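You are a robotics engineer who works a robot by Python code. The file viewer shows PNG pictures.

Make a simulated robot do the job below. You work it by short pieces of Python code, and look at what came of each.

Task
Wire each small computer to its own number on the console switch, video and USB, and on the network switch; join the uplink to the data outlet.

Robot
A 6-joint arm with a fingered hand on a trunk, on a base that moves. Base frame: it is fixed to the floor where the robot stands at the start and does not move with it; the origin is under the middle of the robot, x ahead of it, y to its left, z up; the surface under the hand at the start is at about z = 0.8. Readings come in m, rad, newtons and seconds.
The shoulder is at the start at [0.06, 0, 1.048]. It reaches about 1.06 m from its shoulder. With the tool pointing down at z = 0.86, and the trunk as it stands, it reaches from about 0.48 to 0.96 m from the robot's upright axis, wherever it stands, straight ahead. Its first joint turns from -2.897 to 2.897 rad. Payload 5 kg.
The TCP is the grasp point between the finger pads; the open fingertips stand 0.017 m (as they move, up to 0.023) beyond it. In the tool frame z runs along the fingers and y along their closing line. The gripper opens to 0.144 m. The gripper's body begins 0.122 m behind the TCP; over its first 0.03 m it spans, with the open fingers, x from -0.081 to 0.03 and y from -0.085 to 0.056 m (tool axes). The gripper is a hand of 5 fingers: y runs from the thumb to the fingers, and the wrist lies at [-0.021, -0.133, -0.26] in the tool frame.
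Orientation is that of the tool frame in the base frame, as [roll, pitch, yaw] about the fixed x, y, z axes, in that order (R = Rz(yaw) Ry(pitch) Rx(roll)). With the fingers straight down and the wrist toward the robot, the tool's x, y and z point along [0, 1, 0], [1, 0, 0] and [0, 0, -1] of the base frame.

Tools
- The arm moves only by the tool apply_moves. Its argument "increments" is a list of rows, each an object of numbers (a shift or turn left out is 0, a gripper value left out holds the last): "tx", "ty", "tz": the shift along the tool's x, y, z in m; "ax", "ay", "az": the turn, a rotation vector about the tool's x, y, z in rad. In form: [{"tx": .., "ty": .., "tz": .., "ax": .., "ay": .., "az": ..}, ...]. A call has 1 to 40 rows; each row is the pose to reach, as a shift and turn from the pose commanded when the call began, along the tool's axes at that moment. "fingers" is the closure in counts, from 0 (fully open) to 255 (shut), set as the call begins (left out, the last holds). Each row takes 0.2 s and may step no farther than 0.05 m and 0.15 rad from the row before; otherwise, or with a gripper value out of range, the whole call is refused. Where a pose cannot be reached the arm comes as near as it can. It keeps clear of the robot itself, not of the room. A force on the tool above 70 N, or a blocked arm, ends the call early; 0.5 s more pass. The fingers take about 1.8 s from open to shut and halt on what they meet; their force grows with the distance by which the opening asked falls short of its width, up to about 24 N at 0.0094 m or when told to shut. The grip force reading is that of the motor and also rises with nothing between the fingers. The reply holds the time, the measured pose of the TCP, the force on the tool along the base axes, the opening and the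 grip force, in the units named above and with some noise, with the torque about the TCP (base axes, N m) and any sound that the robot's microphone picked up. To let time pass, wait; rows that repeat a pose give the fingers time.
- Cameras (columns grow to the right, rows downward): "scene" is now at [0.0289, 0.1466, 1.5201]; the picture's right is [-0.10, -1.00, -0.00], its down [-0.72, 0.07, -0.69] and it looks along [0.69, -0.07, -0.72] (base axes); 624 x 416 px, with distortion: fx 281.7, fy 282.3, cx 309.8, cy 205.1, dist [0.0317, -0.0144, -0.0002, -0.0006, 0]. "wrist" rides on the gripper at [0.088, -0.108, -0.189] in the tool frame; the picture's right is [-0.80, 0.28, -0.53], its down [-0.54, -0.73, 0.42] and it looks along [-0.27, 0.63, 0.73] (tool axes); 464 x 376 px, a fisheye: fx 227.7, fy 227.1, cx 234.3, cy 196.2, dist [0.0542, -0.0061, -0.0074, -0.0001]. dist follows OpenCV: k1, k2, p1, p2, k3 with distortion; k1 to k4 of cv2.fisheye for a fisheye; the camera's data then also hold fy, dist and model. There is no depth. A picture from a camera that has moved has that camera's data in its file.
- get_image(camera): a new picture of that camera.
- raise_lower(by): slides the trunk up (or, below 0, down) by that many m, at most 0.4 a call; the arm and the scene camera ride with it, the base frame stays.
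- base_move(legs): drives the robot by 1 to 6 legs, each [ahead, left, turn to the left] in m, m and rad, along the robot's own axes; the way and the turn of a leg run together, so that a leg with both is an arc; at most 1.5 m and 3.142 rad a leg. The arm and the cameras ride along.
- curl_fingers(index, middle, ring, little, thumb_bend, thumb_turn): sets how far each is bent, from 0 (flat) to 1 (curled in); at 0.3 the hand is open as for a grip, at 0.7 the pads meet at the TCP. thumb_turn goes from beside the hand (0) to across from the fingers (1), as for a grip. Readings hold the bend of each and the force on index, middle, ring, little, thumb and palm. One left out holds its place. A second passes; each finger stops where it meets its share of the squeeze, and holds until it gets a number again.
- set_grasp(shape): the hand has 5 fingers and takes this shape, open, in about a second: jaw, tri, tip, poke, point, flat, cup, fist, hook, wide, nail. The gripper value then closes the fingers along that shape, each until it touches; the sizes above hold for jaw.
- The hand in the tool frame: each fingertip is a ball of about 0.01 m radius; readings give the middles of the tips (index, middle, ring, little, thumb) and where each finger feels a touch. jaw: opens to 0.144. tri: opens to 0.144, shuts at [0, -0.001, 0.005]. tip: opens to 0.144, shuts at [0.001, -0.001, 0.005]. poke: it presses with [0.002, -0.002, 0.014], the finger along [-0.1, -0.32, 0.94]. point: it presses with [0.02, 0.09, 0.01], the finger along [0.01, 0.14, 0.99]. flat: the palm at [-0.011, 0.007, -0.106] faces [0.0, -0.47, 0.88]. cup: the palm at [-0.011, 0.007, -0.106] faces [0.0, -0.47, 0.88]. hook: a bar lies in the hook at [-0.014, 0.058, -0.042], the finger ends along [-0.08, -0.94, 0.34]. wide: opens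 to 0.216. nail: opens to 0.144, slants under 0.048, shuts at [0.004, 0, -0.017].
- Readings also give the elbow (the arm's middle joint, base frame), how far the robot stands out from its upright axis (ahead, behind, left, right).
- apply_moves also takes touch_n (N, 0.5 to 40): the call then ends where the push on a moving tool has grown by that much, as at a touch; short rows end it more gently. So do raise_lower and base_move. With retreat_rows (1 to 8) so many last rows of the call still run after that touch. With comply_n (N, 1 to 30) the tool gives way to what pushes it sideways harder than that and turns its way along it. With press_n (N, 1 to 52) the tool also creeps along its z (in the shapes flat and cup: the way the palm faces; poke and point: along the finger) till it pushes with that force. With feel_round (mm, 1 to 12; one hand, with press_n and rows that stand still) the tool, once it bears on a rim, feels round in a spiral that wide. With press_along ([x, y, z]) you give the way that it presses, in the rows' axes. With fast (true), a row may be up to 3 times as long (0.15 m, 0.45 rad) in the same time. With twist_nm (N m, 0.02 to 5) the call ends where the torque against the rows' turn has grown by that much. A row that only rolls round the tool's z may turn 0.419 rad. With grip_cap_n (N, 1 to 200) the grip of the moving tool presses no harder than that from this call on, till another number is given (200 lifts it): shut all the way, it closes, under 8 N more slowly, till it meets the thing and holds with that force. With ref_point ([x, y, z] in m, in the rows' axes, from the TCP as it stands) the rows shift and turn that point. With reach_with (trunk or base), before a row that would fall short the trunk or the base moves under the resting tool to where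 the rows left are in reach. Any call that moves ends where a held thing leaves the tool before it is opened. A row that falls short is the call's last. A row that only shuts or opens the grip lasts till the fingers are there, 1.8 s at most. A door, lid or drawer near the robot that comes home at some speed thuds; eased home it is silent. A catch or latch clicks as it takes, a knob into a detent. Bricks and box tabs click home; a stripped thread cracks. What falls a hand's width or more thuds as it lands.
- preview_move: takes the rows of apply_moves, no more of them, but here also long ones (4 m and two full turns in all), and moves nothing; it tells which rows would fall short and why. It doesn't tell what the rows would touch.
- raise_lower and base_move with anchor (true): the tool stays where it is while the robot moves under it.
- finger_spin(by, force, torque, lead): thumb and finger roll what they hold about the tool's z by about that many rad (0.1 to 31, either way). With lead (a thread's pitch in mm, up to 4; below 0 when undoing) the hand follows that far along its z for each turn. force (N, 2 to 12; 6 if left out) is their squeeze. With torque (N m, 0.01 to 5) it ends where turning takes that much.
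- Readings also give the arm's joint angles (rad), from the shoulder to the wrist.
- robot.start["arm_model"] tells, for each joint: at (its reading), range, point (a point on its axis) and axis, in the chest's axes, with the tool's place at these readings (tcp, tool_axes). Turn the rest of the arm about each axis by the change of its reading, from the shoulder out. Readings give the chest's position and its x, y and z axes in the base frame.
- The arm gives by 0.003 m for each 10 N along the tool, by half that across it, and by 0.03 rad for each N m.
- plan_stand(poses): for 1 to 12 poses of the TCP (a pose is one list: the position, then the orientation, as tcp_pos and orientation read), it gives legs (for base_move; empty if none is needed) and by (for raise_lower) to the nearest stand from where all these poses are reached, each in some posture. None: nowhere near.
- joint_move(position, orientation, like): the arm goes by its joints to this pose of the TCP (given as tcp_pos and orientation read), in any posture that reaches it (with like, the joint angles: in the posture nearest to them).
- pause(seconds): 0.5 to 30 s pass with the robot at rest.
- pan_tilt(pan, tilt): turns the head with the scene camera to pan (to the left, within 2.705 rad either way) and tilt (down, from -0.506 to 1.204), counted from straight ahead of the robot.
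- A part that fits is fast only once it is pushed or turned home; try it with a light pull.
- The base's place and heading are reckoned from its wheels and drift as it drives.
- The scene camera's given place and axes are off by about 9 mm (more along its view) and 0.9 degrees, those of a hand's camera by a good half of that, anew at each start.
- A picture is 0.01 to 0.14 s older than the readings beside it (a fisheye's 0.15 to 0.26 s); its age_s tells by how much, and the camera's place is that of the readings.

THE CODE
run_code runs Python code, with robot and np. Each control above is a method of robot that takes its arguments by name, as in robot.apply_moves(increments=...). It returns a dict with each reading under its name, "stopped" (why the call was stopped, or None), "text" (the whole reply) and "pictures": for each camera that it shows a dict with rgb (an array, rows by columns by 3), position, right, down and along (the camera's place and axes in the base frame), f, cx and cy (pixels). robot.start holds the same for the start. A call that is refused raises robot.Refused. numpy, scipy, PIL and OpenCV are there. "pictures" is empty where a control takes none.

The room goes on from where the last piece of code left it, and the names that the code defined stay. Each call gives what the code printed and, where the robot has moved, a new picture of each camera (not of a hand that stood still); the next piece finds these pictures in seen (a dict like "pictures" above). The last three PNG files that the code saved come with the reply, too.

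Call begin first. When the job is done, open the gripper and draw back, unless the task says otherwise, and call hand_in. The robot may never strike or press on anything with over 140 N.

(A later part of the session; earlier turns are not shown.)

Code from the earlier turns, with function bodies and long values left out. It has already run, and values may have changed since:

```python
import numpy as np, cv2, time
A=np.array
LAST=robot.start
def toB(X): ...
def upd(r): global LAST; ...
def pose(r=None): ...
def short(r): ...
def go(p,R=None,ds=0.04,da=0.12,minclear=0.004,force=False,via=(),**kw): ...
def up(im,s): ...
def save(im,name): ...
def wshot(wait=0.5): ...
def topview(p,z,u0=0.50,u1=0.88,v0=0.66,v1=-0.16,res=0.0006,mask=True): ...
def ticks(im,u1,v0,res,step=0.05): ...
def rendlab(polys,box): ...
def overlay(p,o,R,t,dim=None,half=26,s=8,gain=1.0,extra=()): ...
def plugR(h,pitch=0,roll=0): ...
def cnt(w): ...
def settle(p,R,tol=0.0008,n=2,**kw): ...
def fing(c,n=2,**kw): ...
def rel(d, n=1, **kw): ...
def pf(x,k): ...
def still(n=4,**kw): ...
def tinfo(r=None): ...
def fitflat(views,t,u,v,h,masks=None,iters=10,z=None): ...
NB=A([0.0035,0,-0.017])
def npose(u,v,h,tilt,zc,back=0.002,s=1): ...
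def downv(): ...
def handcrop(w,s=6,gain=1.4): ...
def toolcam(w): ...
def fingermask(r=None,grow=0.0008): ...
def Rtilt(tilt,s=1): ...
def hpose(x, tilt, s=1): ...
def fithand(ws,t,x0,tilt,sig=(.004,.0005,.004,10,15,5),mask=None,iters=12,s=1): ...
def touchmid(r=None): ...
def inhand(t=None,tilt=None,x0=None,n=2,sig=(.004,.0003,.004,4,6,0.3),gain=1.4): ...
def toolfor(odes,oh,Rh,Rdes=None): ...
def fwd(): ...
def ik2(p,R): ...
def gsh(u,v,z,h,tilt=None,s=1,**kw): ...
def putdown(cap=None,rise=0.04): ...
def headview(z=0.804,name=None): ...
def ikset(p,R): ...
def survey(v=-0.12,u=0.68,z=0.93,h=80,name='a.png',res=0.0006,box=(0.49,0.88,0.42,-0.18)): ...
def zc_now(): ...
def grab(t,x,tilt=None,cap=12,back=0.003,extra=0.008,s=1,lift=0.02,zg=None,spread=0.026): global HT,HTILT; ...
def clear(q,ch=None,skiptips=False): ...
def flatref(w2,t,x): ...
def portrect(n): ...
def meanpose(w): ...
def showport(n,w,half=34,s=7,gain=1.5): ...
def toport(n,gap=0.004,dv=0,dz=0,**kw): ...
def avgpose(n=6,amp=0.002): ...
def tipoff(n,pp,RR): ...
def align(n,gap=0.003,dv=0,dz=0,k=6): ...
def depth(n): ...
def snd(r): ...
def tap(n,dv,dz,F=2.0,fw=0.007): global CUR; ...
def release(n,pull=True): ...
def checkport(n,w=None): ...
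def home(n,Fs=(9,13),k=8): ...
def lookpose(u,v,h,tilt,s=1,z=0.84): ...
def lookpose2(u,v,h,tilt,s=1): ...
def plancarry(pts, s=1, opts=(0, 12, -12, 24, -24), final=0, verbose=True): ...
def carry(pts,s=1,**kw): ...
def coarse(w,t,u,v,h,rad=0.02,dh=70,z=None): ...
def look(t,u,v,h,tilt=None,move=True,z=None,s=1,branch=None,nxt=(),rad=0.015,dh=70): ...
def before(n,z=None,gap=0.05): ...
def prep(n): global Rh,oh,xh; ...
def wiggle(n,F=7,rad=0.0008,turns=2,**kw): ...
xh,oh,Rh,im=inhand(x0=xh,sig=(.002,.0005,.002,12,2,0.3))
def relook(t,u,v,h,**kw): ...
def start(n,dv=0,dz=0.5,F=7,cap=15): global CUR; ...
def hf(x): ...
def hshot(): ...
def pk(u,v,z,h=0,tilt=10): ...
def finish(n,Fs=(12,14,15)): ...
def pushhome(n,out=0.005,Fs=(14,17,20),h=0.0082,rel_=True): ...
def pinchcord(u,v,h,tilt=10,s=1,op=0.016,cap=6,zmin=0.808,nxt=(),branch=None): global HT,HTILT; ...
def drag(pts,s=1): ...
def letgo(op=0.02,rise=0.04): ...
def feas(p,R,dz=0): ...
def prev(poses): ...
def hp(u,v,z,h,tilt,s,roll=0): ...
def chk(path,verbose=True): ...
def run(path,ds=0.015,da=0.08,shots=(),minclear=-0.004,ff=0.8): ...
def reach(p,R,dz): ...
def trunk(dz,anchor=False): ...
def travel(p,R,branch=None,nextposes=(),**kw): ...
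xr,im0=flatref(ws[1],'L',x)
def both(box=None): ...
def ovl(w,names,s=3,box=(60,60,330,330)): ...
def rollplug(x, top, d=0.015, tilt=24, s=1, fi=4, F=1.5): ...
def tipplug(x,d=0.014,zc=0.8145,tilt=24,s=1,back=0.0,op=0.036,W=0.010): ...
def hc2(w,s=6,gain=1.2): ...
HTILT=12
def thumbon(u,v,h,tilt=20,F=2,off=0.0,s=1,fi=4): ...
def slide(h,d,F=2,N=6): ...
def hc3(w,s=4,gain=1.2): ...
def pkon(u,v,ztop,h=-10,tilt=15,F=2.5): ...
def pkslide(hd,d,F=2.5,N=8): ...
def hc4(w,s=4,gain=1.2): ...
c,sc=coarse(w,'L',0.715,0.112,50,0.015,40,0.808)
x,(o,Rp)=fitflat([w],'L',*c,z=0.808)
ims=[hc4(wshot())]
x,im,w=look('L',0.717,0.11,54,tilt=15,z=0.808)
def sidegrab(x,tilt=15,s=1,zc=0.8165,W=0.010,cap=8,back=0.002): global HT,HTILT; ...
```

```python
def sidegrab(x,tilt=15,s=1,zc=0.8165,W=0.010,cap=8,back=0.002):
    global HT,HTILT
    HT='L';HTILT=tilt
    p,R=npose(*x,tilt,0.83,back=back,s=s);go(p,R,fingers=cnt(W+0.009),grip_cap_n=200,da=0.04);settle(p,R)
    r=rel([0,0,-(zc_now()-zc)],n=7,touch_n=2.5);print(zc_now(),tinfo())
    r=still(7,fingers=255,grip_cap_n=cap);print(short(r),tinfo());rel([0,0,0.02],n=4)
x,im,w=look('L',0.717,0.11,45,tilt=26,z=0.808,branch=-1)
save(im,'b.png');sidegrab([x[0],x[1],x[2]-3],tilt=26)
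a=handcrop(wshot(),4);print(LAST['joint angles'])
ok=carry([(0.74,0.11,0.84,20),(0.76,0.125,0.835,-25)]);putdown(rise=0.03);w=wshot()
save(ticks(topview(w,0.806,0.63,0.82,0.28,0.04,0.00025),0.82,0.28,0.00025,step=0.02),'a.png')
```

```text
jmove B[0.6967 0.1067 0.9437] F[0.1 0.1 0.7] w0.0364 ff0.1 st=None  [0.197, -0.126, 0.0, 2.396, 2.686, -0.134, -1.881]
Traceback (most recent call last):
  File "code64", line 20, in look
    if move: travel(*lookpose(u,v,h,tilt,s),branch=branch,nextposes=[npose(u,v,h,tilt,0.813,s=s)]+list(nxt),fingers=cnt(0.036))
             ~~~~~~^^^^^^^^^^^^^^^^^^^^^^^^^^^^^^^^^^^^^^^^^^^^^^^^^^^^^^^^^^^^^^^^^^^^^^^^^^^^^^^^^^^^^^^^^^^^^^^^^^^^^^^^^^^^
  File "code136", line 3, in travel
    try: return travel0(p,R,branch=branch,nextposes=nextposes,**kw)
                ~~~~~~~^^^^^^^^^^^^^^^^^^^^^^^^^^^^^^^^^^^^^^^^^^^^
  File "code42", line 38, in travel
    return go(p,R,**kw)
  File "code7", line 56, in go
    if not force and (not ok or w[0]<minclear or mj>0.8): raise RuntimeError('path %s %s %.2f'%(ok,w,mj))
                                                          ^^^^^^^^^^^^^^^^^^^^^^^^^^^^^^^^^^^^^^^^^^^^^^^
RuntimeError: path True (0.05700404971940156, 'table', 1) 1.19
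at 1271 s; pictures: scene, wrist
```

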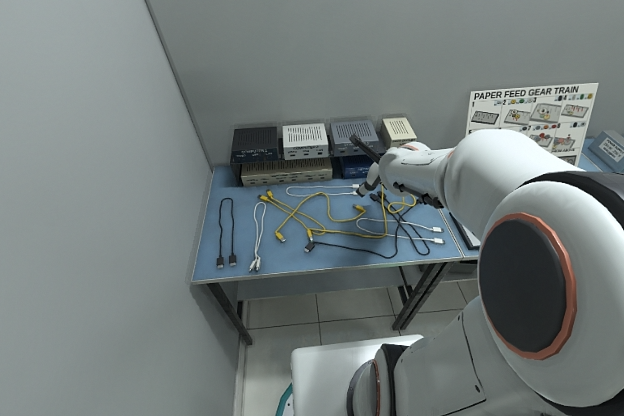

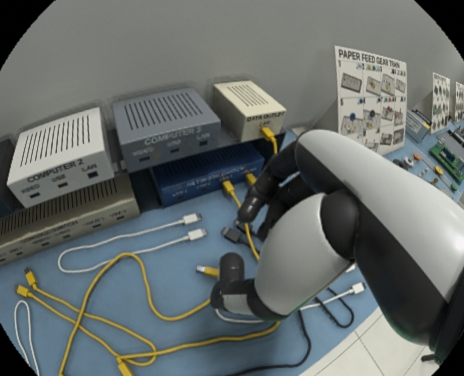

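```python
trunk(0.12)
x,im,w=look('L',0.717,0.11,45,tilt=26,z=0.808,branch=-1)
save(im,'b.png');sidegrab([x[0],x[1],x[2]-3],tilt=26)
a=handcrop(wshot(),4);print(LAST['joint angles'])
ok=carry([(0.74,0.11,0.84,20),(0.76,0.125,0.835,-25)]);putdown(rise=0.03);w=wshot()
save(ticks(topview(w,0.806,0.63,0.82,0.28,0.04,0.00025),0.82,0.28,0.00025,step=0.02),'a.png')
```

```text
trunk B[0.6959 0.1064 1.0632] F[-0.5  1.2  0.5] w0.0364 ff0.1 st=None  [0.1596, 0.1275, 1.1666]
jmove B[0.6954 0.106  1.0038] F[-0.4  0.3  0.6] w0.0364 ff0.1 st=None  [0.195, 0.007, 0.0, 2.447, 0.639, -0.117, 0.162]
plug [ 0.7172  0.1085 49.7427] coarse [ 0.716  0.111 55.   ] 0.6 [0.199, 0.562, 0.0, 2.405, 0.272, -0.691, 0.833]
0.815142630210912 ff[0.1, 0.1, 0.0, 0.1, 0.1, 0.1] tipI[0.0037, 0.0194, -0.0158] tipT[0.0031, -0.0219, -0.0181] touchINone touchTNone
B[0.7193 0.1108 0.7985] F[-0.3  0.6  0.3] w0.0067 ff8.1 st=None  ff[6.0, 0.0, 0.1, 0.0, 6.0, 0.0] tipI[0.0047, 0.013, -0.0163] tipT[0.0026, -0.0153, -0.0174] touchI[0.0043, 0.0054, -0.016] touchT[0.0028, -0.0059, -0.0169]
[0.183, 0.595, 0.0, 2.33, 0.255, -0.644, 0.812]
plan 0.32 [-0.23  0.84  0.    1.76  2.48 -1.15  0.33]
B[0.7461 0.1127 0.8236] F[ 0.   0.2 -0.1] w0.0071 ff7.9 st=None  6.0 []
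B[0.7633 0.1222 0.8189] F[ 0.7 -0.1 -1.2] w0.0071 ff7.9 st=None  6.0 []
put B[0.7622 0.1236 0.7996] F[-0.2  0.4  0.6] w0.0067
at 1296 s; pictures: scene, wrist, b.png, a.png
```

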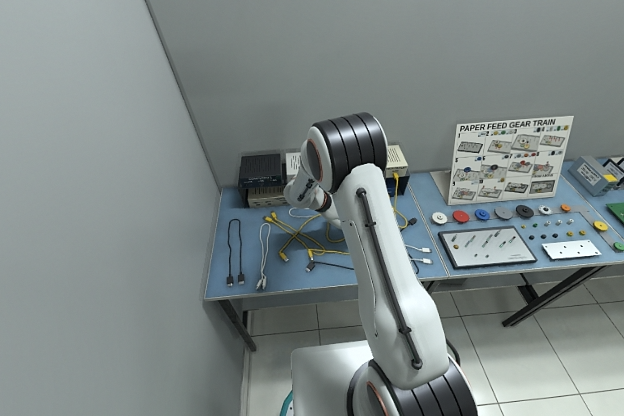

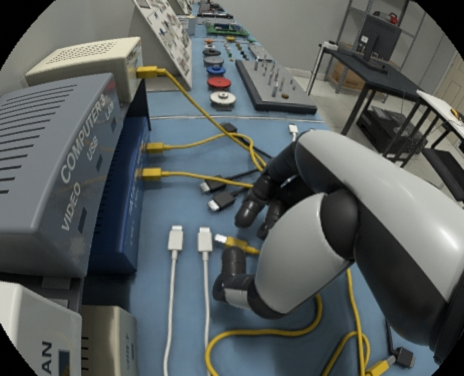

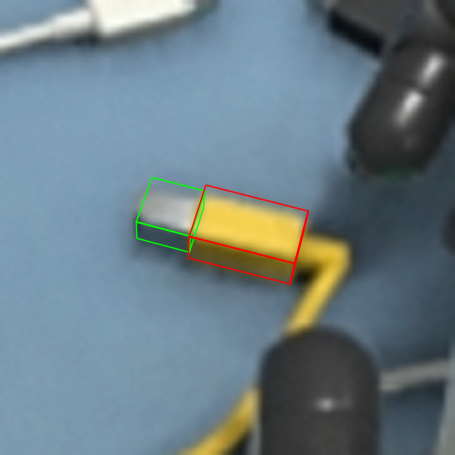

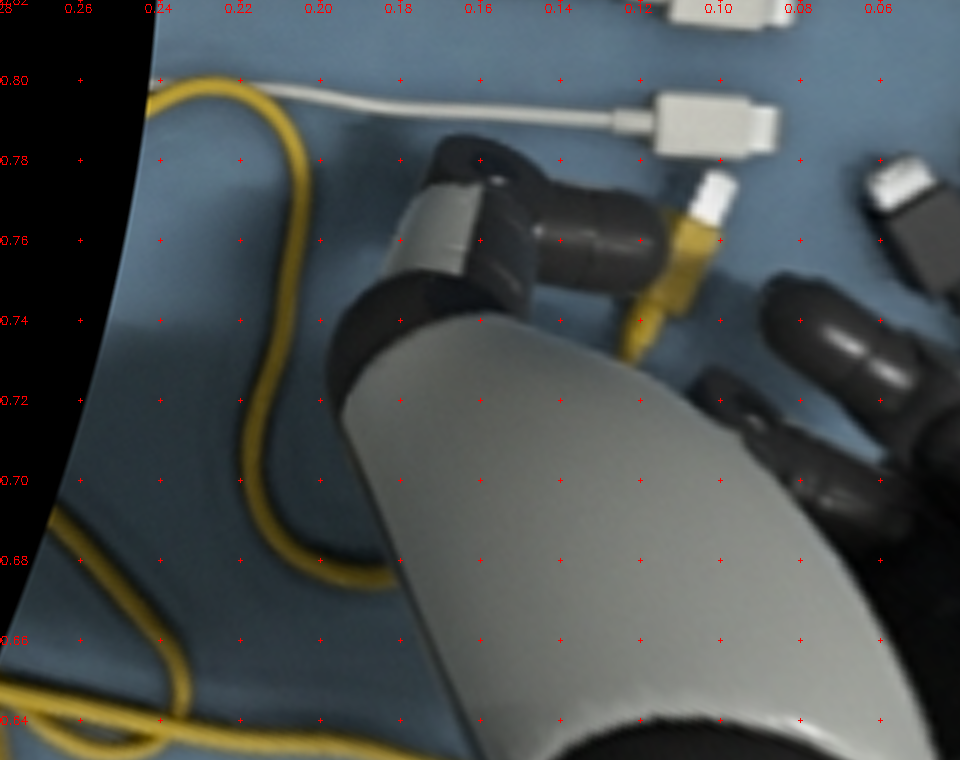

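```python
go(*npose(0.69,0.10,-22,24,0.85),da=0.05);w=wshot()
save(ticks(topview(w,0.805,0.66,0.80,0.24,0.06,0.0002),0.80,0.24,0.0002,step=0.02),'a.png')
for ro in (55,-55):
    path=[hp(0.70,0.13,0.85,-22,20,1,ro),hp(0.70,0.06,0.85,-60,20,1,ro),hp(0.70,0.02,0.85,-90,20,1,ro),hp(0.68,0.08,0.848,-40,20,1,ro),hp(0.70,0.12,0.846,0,20,1,ro),hp(0.71,0.12,0.846,30,20,1,ro)]
    print(ro,np.round(toB(path[0][1][:,1]),2),chk(path))
```

```text
False [ 0.1   0.48  0.    2.24  2.59 -0.19 -0.42] ('ikfail', 7, 45, [0.15, 0.49, 0.0, 2.26, 2.86, -0.11, -1.16]) 0.3 would fall short: row 5, 6, 7, 10, 11, 12, 13, 14, 15 (row 5: joint 4 at its end (1 is at the shoulder); short by 0.006 m and 0.157 rad; another posture of the arm reaches the last pose; with reach_wi
55 [-0.21 -0.53 -0.82] False
False [-0.42  1.25  0.    1.43  2.86 -2.22  0.62] ('ikfail', 9, 45, [-0.42, 1.32, 0.0, 1.36, 2.86, -2.37, 0.68]) 0.14 would fall short: row 6, 7, 8, 9, 10, 11, 12, 13, 14, 15, 16, 17, 18 (row 6: joint 4 at its end (1 is at the shoulder); short by 0.006 m and 0.122 rad; another posture of the arm reaches the last pose
-55 [-0.21 -0.53  0.82] False
at 1298 s; pictures: scene, wrist, a.png
```

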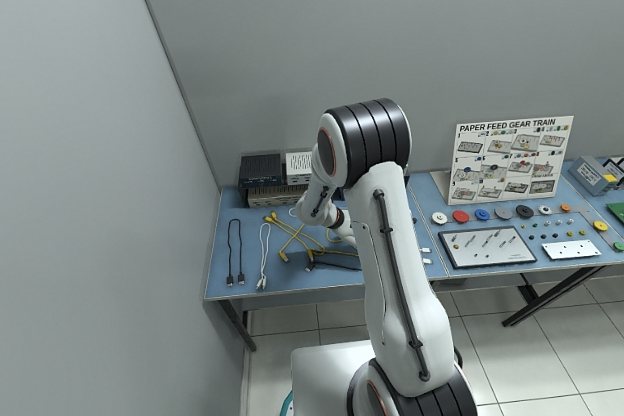

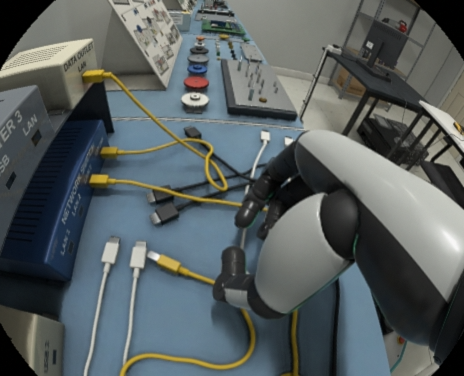

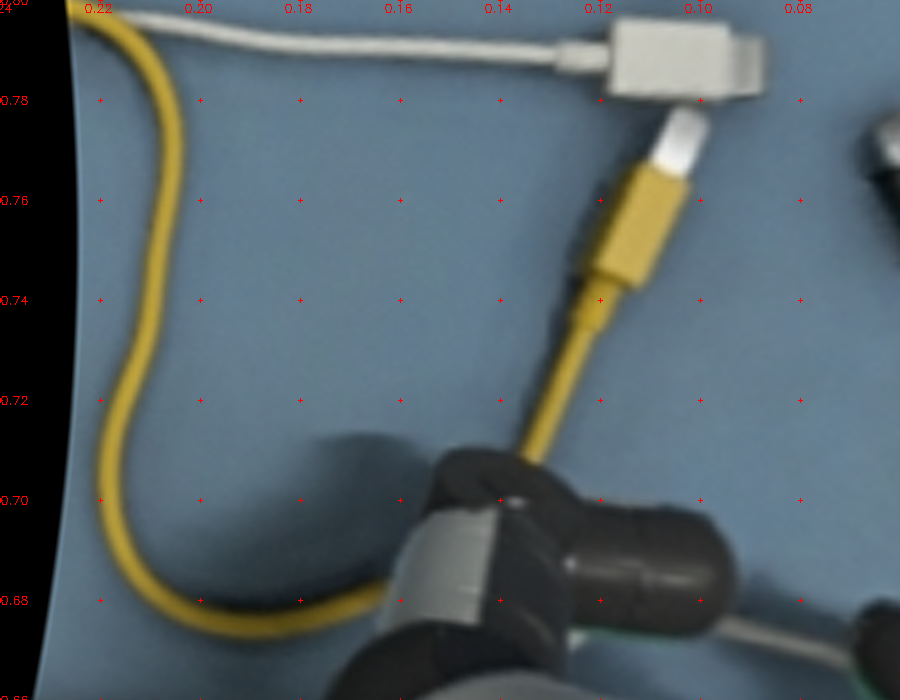

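```python
rel([0,0,0.04],n=2);upd(robot.set_grasp(shape='poke'));still(6);print(LAST['fingertips'][0])
def hc4(w,s=4,gain=1.2): return np.clip(up(w['rgb'][195:275,170:265],s).astype(float)*gain,0,255).astype(np.uint8)
pkon(0.7135+0.0008,0.1308+0.0018,0.806,h=-20,tilt=15,F=4);ims=[hc4(wshot())]
for k in range(3):
    pkslide(-114,0.006,F=4,N=5);ims.append(hc4(wshot()))
save(np.hstack(ims),'a.png')
```

```text
[0.003, 0.0007, 0.004]
on z 0.8136 B[0.7118 0.1335 0.8167] F[ 0.6 -0.6  2.9] w0.0000 ff0.0 st=None  ff[0.0, 0.1, 0.0, 0.1, 0.0, 0.0] tipI[0.0033, -0.0004, 0.0038] tipT[0.0082, -0.0042, -0.0581] touchINone touchTNone
slide z 0.8121 B[0.7086 0.1304 0.8156] F[-0.9 -0.9  1.7] w0.0000 ff0.0 st=None  ff[1.0, 0.1, 0.0, 0.1, 0.0, 0.0] tipI[0.0027, 0.0029, 0.0043] tipT[0.0087, -0.0037, -0.0583] touchI[-0.0055, 0.0044, 0.015] touchTNone
slide z 0.8115 B[0.7067 0.1244 0.8152] F[0.6 1.6 4.7] w0.0000 ff0.1 st=None  ff[4.7, 0.0, 0.0, 0.0, 0.0, 0.0] tipI[0.0026, -0.0008, 0.0045] tipT[0.0087, -0.0037, -0.0583] touchI[-0.0035, 0.0017, 0.0146] touchTNone
slide z 0.8139 B[0.7035 0.1187 0.8173] F[-0.1  1.4  4.5] w0.0000 ff0.1 st=None  ff[5.2, 0.0, 0.0, 0.0, 0.0, 0.1] tipI[0.0028, 0.003, 0.0043] tipT[0.0087, -0.0037, -0.0583] touchI[-0.0056, 0.006, 0.0148] touchTNone
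at 1315 s; pictures: scene, wrist, a.png
```

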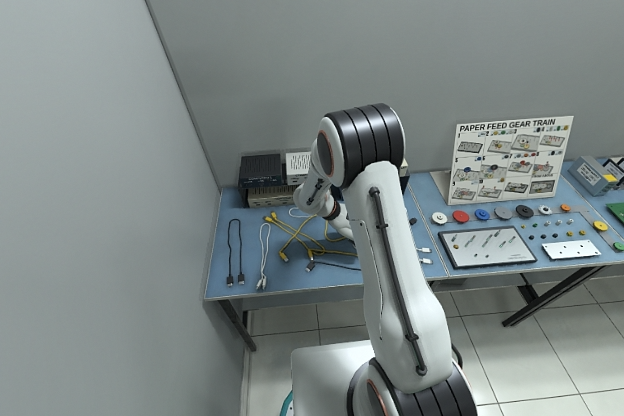

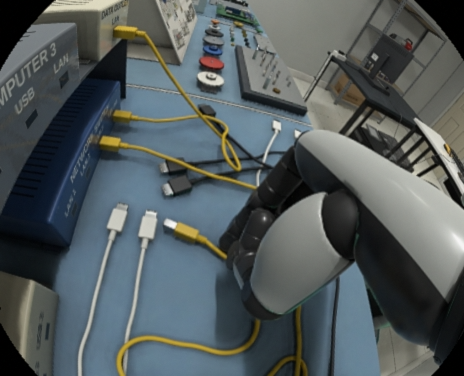

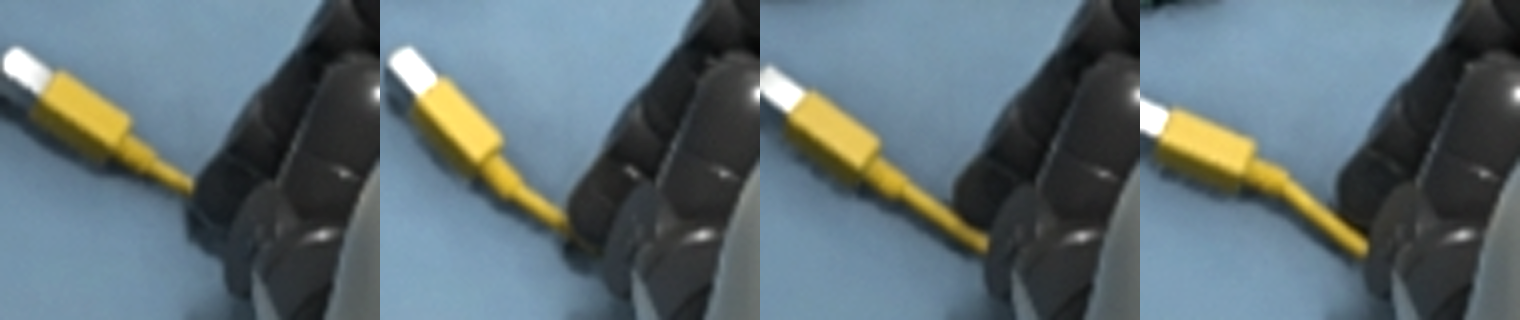

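```python
rel([0,0,0.02],n=4);rel([-0.01,0,0.03],n=2);upd(robot.set_grasp(shape='nail'));fing(cnt(0.036),n=8)
x,im,w=look('L',0.752,0.110,-15,tilt=25,z=0.808,branch=-1)
def moves(h,pts,**kw):
    # pts: (forward,right,up) in the plug's axes, from the commanded pose
    Rp=plugR(h);R0=pose()[1];rows=[]
    for f,r_,u_ in pts:
        t=R0.T@(Rp@A([f,-r_,u_]));rows.append(dict(tx=float(t[0]),ty=float(t[1]),tz=float(t[2])))
    return upd(robot.apply_moves(increments=rows,**kw))
op=0.024;e=-plugR(x[2])[:,1]
p,R=npose(*x,25,0.83,back=0.001);p=p+e*(op/2-0.005-0.002)
go(p,R,fingers=cnt(op));settle(p,R);r=rel([0,0,0.8125-zc_now()],n=8,touch_n=2.5);print(zc_now(),tinfo());ims=[handcrop(wshot(),4)]
moves(x[2],[(0,0.001*k,0) for k in range(1,4)]+[(0,0.003+0.001*k,0.0009*k) for k in range(1,7)]);ims.append(handcrop(wshot(),4))
moves(x[2],[(0,0.001*k,0) for k in range(1,5)]);ims.append(handcrop(wshot(),4))
save(np.hstack(ims),'a.png')
```

```text
plug [  0.7489   0.1053 -21.1234] coarse [  0.75    0.108 -21.   ] 0.72 [-0.241, 0.738, 0.0, 1.944, 2.281, -1.014, 0.314]
0.8112916753092033 ff[0.2, 0.0, 0.1, 0.0, 0.7, 0.1] tipI[0.0041, 0.023, -0.0158] tipT[0.0035, -0.024, -0.0179] touchI[-0.0024, 0.0162, -0.0066] touchT[-0.0038, -0.0231, -0.008]
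at 1331 s; pictures: scene, wrist, a.png
```

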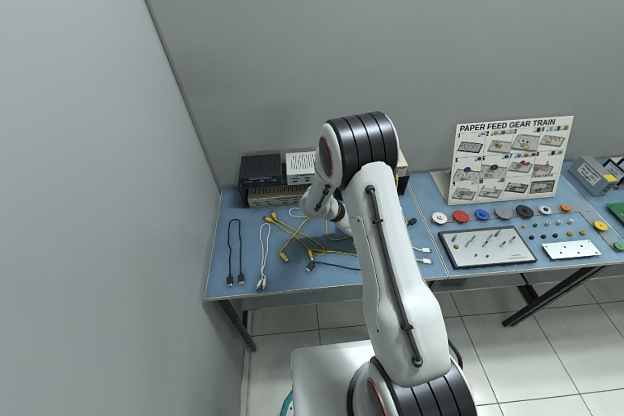

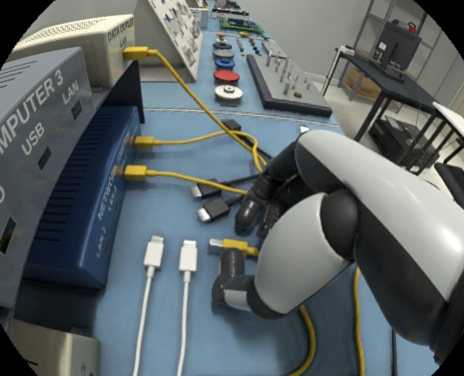

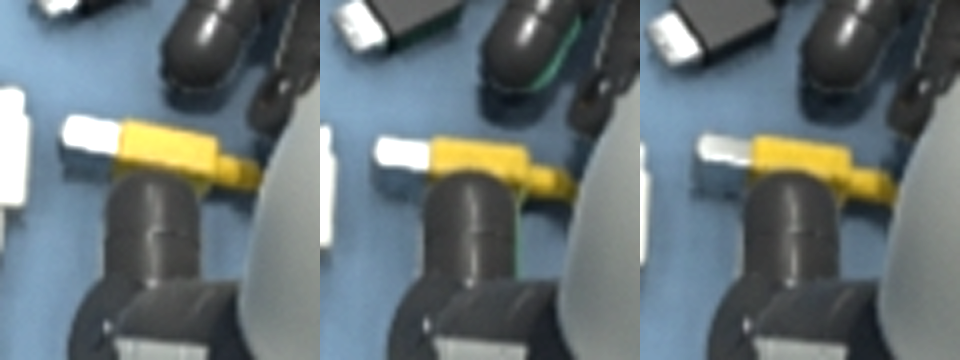

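```python
rel([0,0,0.025],n=3);go(*npose(0.685,0.085,-22,24,0.85),da=0.05);w=wshot()
save(ticks(topview(w,0.805,0.66,0.80,0.22,0.04,0.0002),0.80,0.22,0.0002,step=0.02),'a.png')
```

```text
at 1333 s; pictures: scene, wrist, a.png
```

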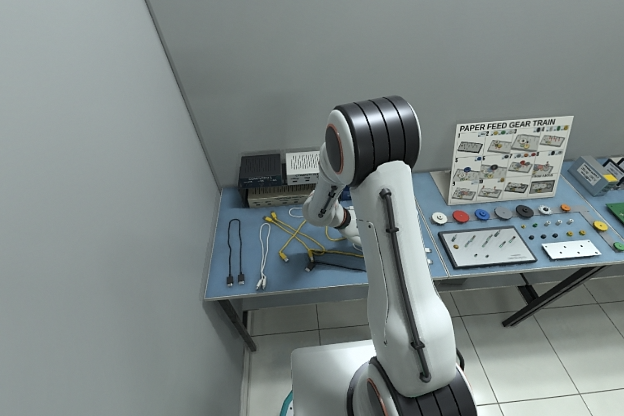

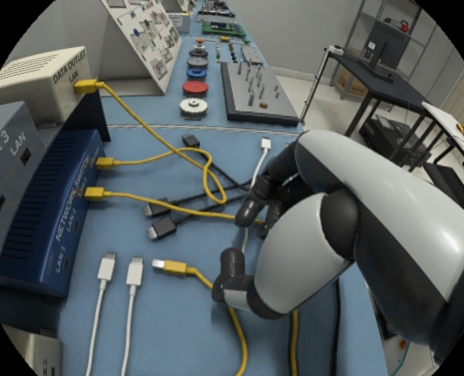

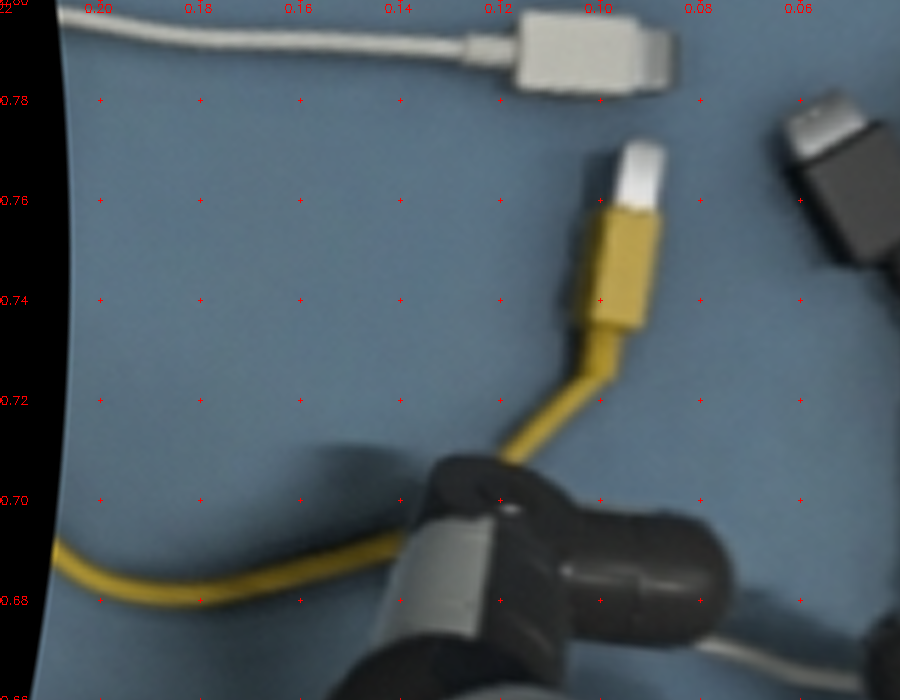

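```python
im=pinchcord(0.7075,0.119,-32,tilt=22,op=0.016,cap=10,branch=-1)
ims=[]
for k in range(3):
    rel([0.008 if k<2 else 0.004,0,0.019],n=8);ims.append(hc2(wshot(),5))
save(np.hstack(ims),'a.png');print(LAST['joint angles'],toB(pose()[0]+pose()[1]@NB))
```

```text
down zc 0.8117 ff[1.0, 0.1, 0.0, 0.0, 1.1, 0.1] tipI[0.0037, 0.0179, -0.0162] tipT[0.004, -0.018, -0.0179] touchI[-0.0031, 0.0115, -0.0072] touchT[-0.0018, -0.0113, -0.0067]
shut B[0.7093 0.1162 0.7941] F[0.9 0.5 4.2] w0.0000 ff10.3 st=None  ff[1.5, 0.0, 0.0, 0.0, 2.4, 0.0] tipI[0.0054, 0.0065, -0.0149] tipT[0.0039, -0.0113, -0.0186] touchI[-0.001, 0.0006, -0.0064] touchT[-0.0033, -0.0107, -0.0079]
[-0.222, 0.75, 0.0, 1.787, 2.672, -1.258, 0.29] [0.7272 0.1191 0.8669]
at 1350 s; pictures: scene, wrist, a.png
```

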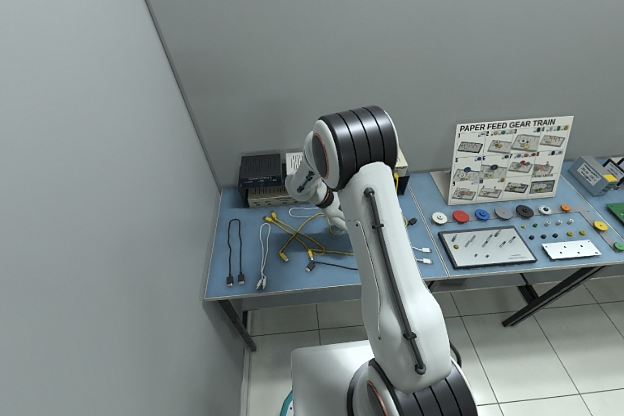

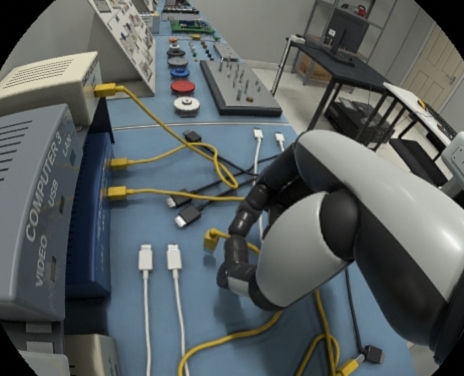

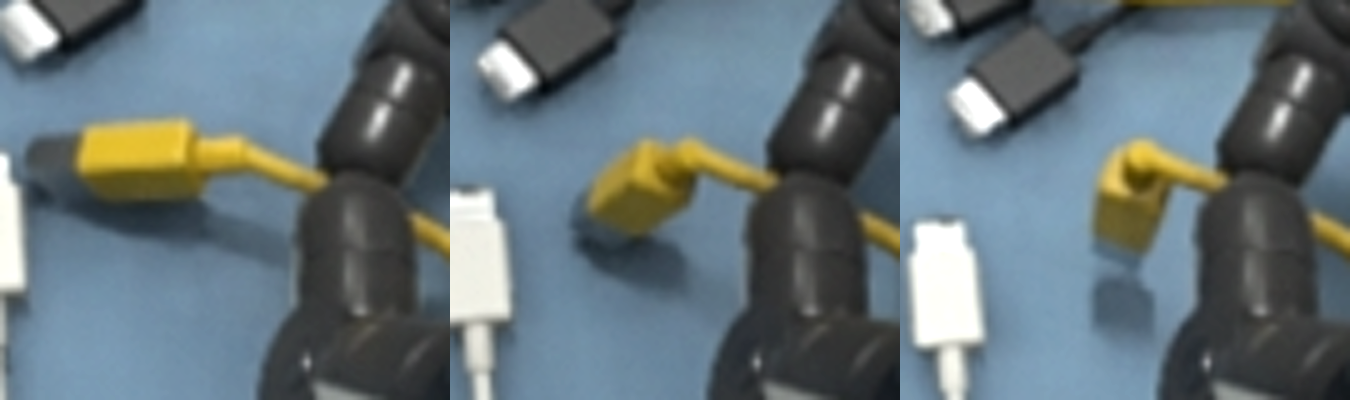

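```python
ims=[hc2(wshot(),5)]
robot.pause(seconds=2);still(1);ims.append(hc2(wshot(),5))
HTILT=22;gsh(0.722,0.112,0.870,13,ds=0.005,da=0.04);ims.append(hc2(wshot(),5))
robot.pause(seconds=3);still(1);ims.append(hc2(wshot(),5))
save(np.vstack([np.hstack(ims[:2]),np.hstack(ims[2:])]),'a.png')
```

```text
at 1362 s; pictures: scene, wrist, a.png
```

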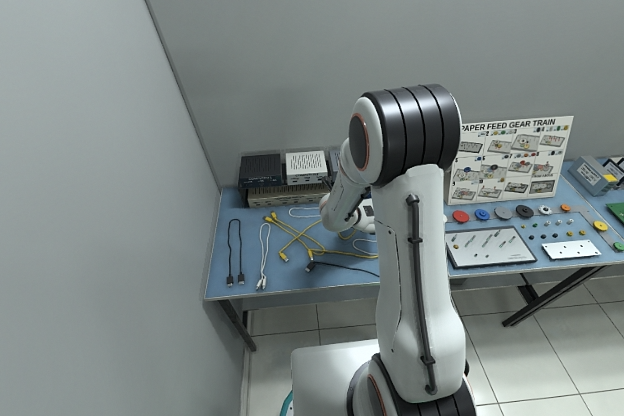

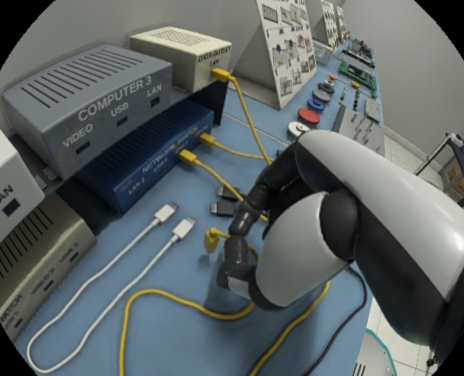

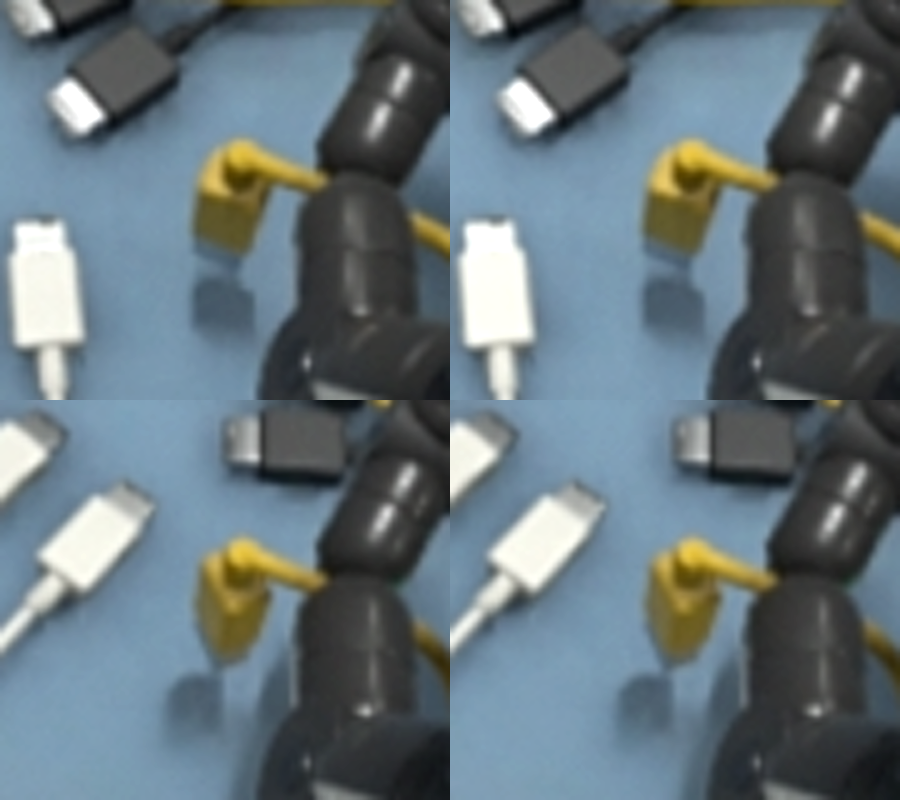

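```python
u0,v0=0.732,0.135
gsh(u0,v0,0.868,13,ds=0.004);robot.pause(seconds=1);still(1);ims=[hc2(wshot(),4)]
d=A([np.cos(np.radians(235)),np.sin(np.radians(235))])
for k,(s_,z) in enumerate([(0,0.854),(0.008,0.849),(0.022,0.841),(0.036,0.828),(0.043,0.814)]):
    gsh(u0+d[0]*s_,v0+d[1]*s_,z,13,ds=0.004,minclear=-0.006);ims.append(hc2(wshot(),4))
save(np.vstack([np.hstack(ims[:3]),np.hstack(ims[3:])]),'a.png')
r=rel([0,0,-0.004],n=3,touch_n=2);letgo(0.014,0.04)
x,im,w=look('L',0.742,0.122,55,tilt=25,branch=-1);save(im,'b.png')
```

```text
plug [ 0.7369  0.1112 69.0086] coarse [ 0.736  0.112 69.   ] 0.54 [0.237, 0.588, 0.0, 2.3, -0.012, -0.592, 0.862]
at 1381 s; pictures: scene, wrist, a.png, b.png
```

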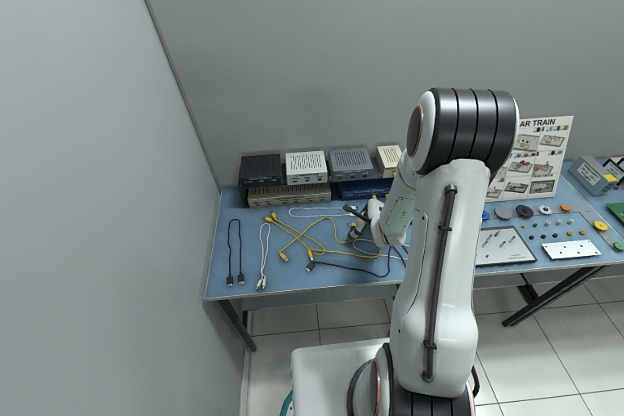

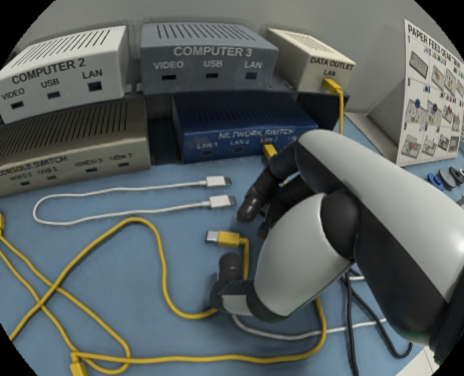

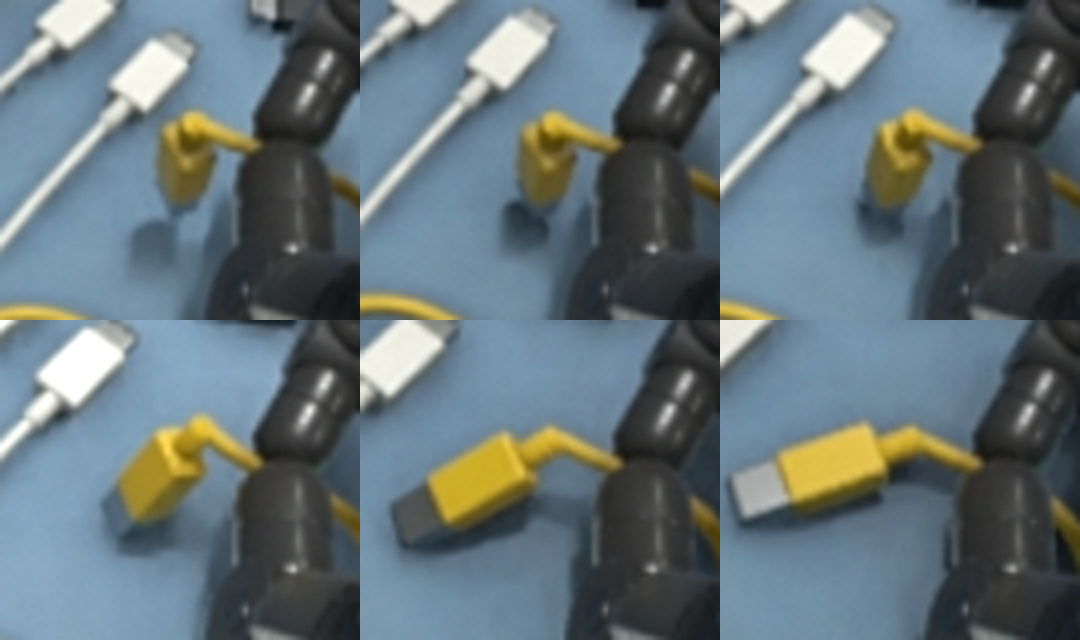

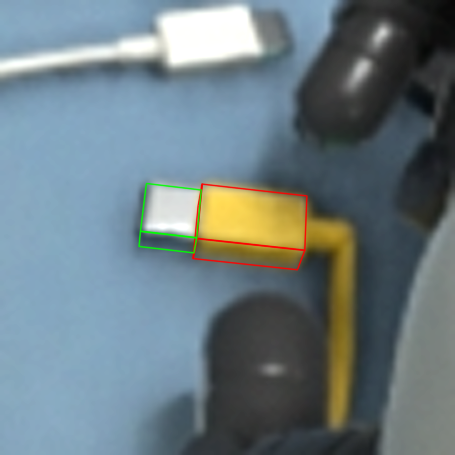

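```python
def tipmid(): f=A(LAST['fingertips']);return (f[0]+f[4])/2
def take(t,x,tilt=25,s=1,zg=None,back=0.002,lift=0.025,cap=12):
    global xr,TM0,WS
    WS=grab(t,x,tilt=tilt,s=s,spread=0,lift=lift,zg=zg or {'L':0.8130,'U':0.8122,'V':0.8130}[t],back=back,cap=cap);TM0=tipmid()
    im=np.hstack([handcrop(w_,4) for w_ in WS])
    if s==1:
        xr,im0=flatref(WS[1],t,x);im=np.hstack([im,cv2.resize(im0,(360,360))]);print('tipmid',np.round(TM0,4))
    return im
def prep(n=None,sp=0.7):
    global xh,oh,Rh
    ws=[wshot(),wshot()];y=(xr[1]+TM0[1])/2+tipmid()[1]-TM0[1]
    xh,sd,(oh,Rh)=fithand(ws,HT,np.r_[xr[0],y,xr[2],xr[3],xr[4],0],HTILT,sig=(.002,.00008,.002,5,sp,0.3));print('hand',np.round(xh,4),'ref',np.round(xr,4),tinfo())
    return overlay(toolcam(ws[-1]),oh,Rh,HT,gain=1.3)
x,im,w=relook('L',x[0],x[1],x[2])
im=take('L',x,back=0.001);save(im,'b.png')
n='N2'
path=plancarry([(0.75,0.085,0.845,30),before(n)])
if path and chk(path):
    run(path,shots=(1,))
    im1=prep(n);toport(n,0.02);im2=prep(n);save(np.hstack([im1,im2]),'c.png')
```

```text
plug [ 0.7381  0.1108 68.7882] coarse [ 0.738  0.112 67.009] 0.57 [0.246, 0.569, 0.0, 2.306, 0.009, -0.543, 0.787]
down zc 0.8127 ff[4.0, 0.0, 0.0, 0.0, 0.1, 0.0] tipI[0.0036, 0.0206, -0.0154] tipT[0.0033, -0.0216, -0.0172] touchI[-0.0003, 0.0448, -0.0218] touchTNone
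shut zc 0.8118 B[0.7399 0.1143 0.7949] F[ 0.1 -1.3 -0.6] w0.0087 ff12.0 st=None  ff[9.3, 0.0, 0.1, 0.1, 9.0, 0.0] tipI[0.0049, 0.0124, -0.0161] tipT[0.0027, -0.0173, -0.0185] touchI[0.0035, 0.0055, -0.0162] touchT[0.0036, -0.0082, -0.0155]
up B[0.7406 0.1154 0.8198] F[-0.1 -0.  -0.4] w0.0087 ff12.0 st=None  ff[9.2, 0.0, 0.0, 0.0, 9.1, 0.1] tipI[0.0049, 0.0124, -0.0161] tipT[0.0027, -0.0173, -0.0185] touchI[0.0043, 0.0053, -0.0165] touchT[0.003, -0.0082, -0.0158]
flatref [ 0.0002 -0.0009 -0.0119  5.4651 -0.1868  0.0962]
tipmid [ 0.0038 -0.0024 -0.0173]
plan 0.31 [-0.04  0.76  0.    1.95  1.82 -0.78  0.21]
True [-0.04  0.76  0.    1.95  1.82 -0.78  0.21] (0.048789720194017415, 'table', 1) 0.2 every row is in reach

0 B[0.7529 0.0871 0.8297] F[ 0.4 -0.2  0. ] w0.0083 ff11.8 st=None  8.9 []
1 B[0.7899 0.058  0.8119] F[-0.3 -0.6  0.5] w0.0083 ff11.9 st=None  8.8 []
hand [ 0.0006 -0.0011 -0.0124  4.2202 -0.8135  0.1656] ref [ 0.0002 -0.0009 -0.0119  5.4651 -0.1868  0.0962] ff[8.7, 0.1, 0.0, 0.0, 8.9, 0.1] tipI[0.0049, 0.0124, -0.0161] tipT[0.0029, -0.0163, -0.0173] touchI[0.0029, 0.0059, -0.0156] touchT[0.003, -0.0077, -0.0155]
hand [ 0.0001 -0.0011 -0.0127  4.0173 -0.9627  0.2065] ref [ 0.0002 -0.0009 -0.0119  5.4651 -0.1868  0.0962] ff[8.7, 0.0, 0.0, 0.1, 8.9, 0.0] tipI[0.0049, 0.0124, -0.0161] tipT[0.0029, -0.0163, -0.0173] touchI[0.0023, 0.0063, -0.0159] touchT[0.0026, -0.0085, -0.0159]
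at 1401 s; pictures: scene, wrist, b.png, a.png, c.png
```

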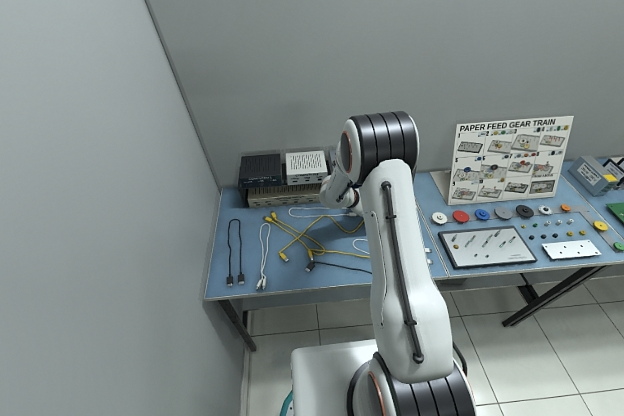

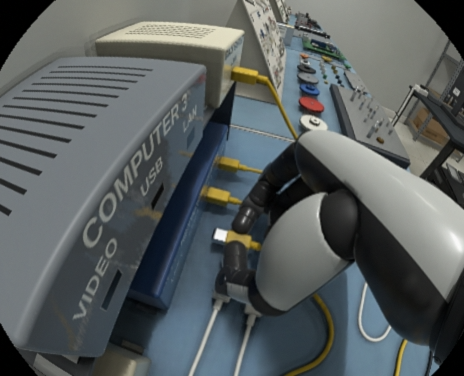

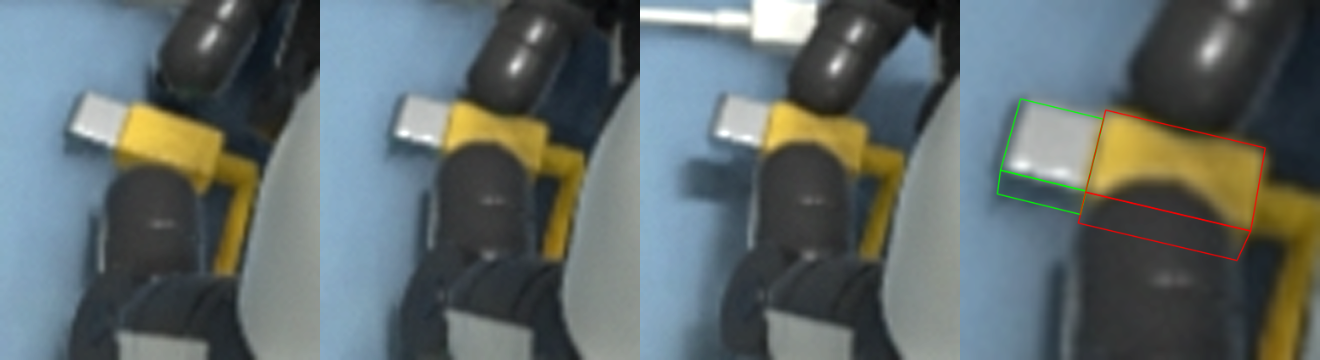

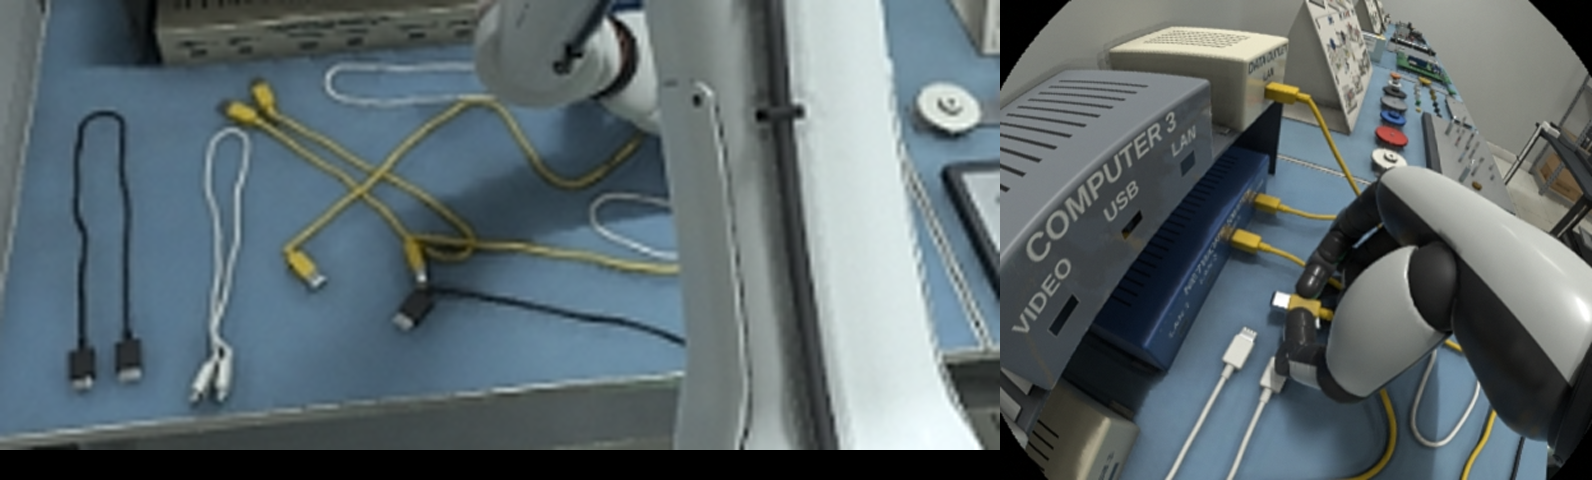

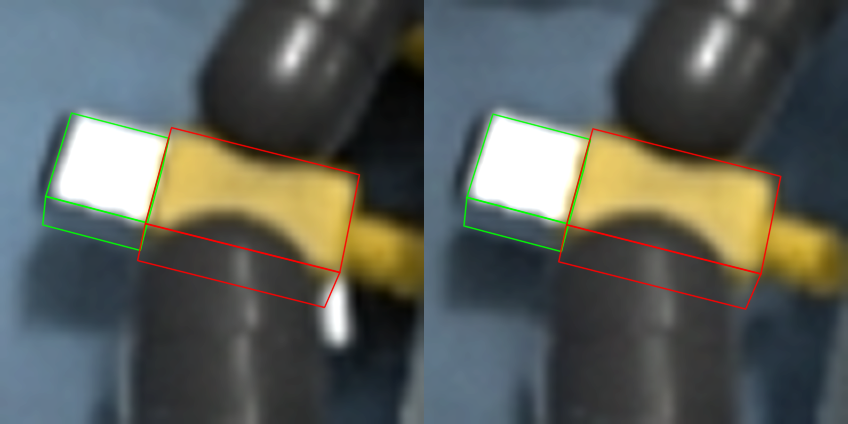

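```python
def dep(n):
    w=wshot(0.3);return tipoff(n,w['tp'],w['tR'])*1000,w
def creep(n,F,rows=8,**kw):
    r=still(rows,press_n=F,press_along=fwd(),**kw);mf=r.get('mean force',r['force']);d,w=dep(n)
    print('creep %.0f N depth'%F,np.round(d,1),'F',np.round(toB(A(LAST.get('mean force',LAST['force']))),1),tinfo(),snd(r));return d,w,r
def lineup(n,dv=0,dz=0,gap=0.002):
    toport(n,gap+0.002,ds=0.01,grip_cap_n=15,fingers=255);align(n,gap,dv/1000,dz/1000)
lineup(n,0,0.3)
d,w,r=creep(n,3);ims=[showport(n,w,half=30)[0]]
save(np.hstack(ims),'a.png')
```

```text
align corr mm [2.3 0.2 0.9]
creep 3 N depth [-2.6  0.4  0.6] F [-3.2  0.8  1.8] ff[17.8, 0.0, 0.0, 0.0, 14.1, 0.0] tipI[0.0049, 0.0124, -0.0161] tipT[0.0033, -0.0173, -0.0179] touchI[0.0024, 0.0064, -0.0135] touchT[0.0023, -0.0081, -0.0149] []
tip-port mm [-2.6  0.4  0.6] ypr [-0.4 -0.1 -0.2]
at 1407 s; pictures: scene, wrist, a.png
```

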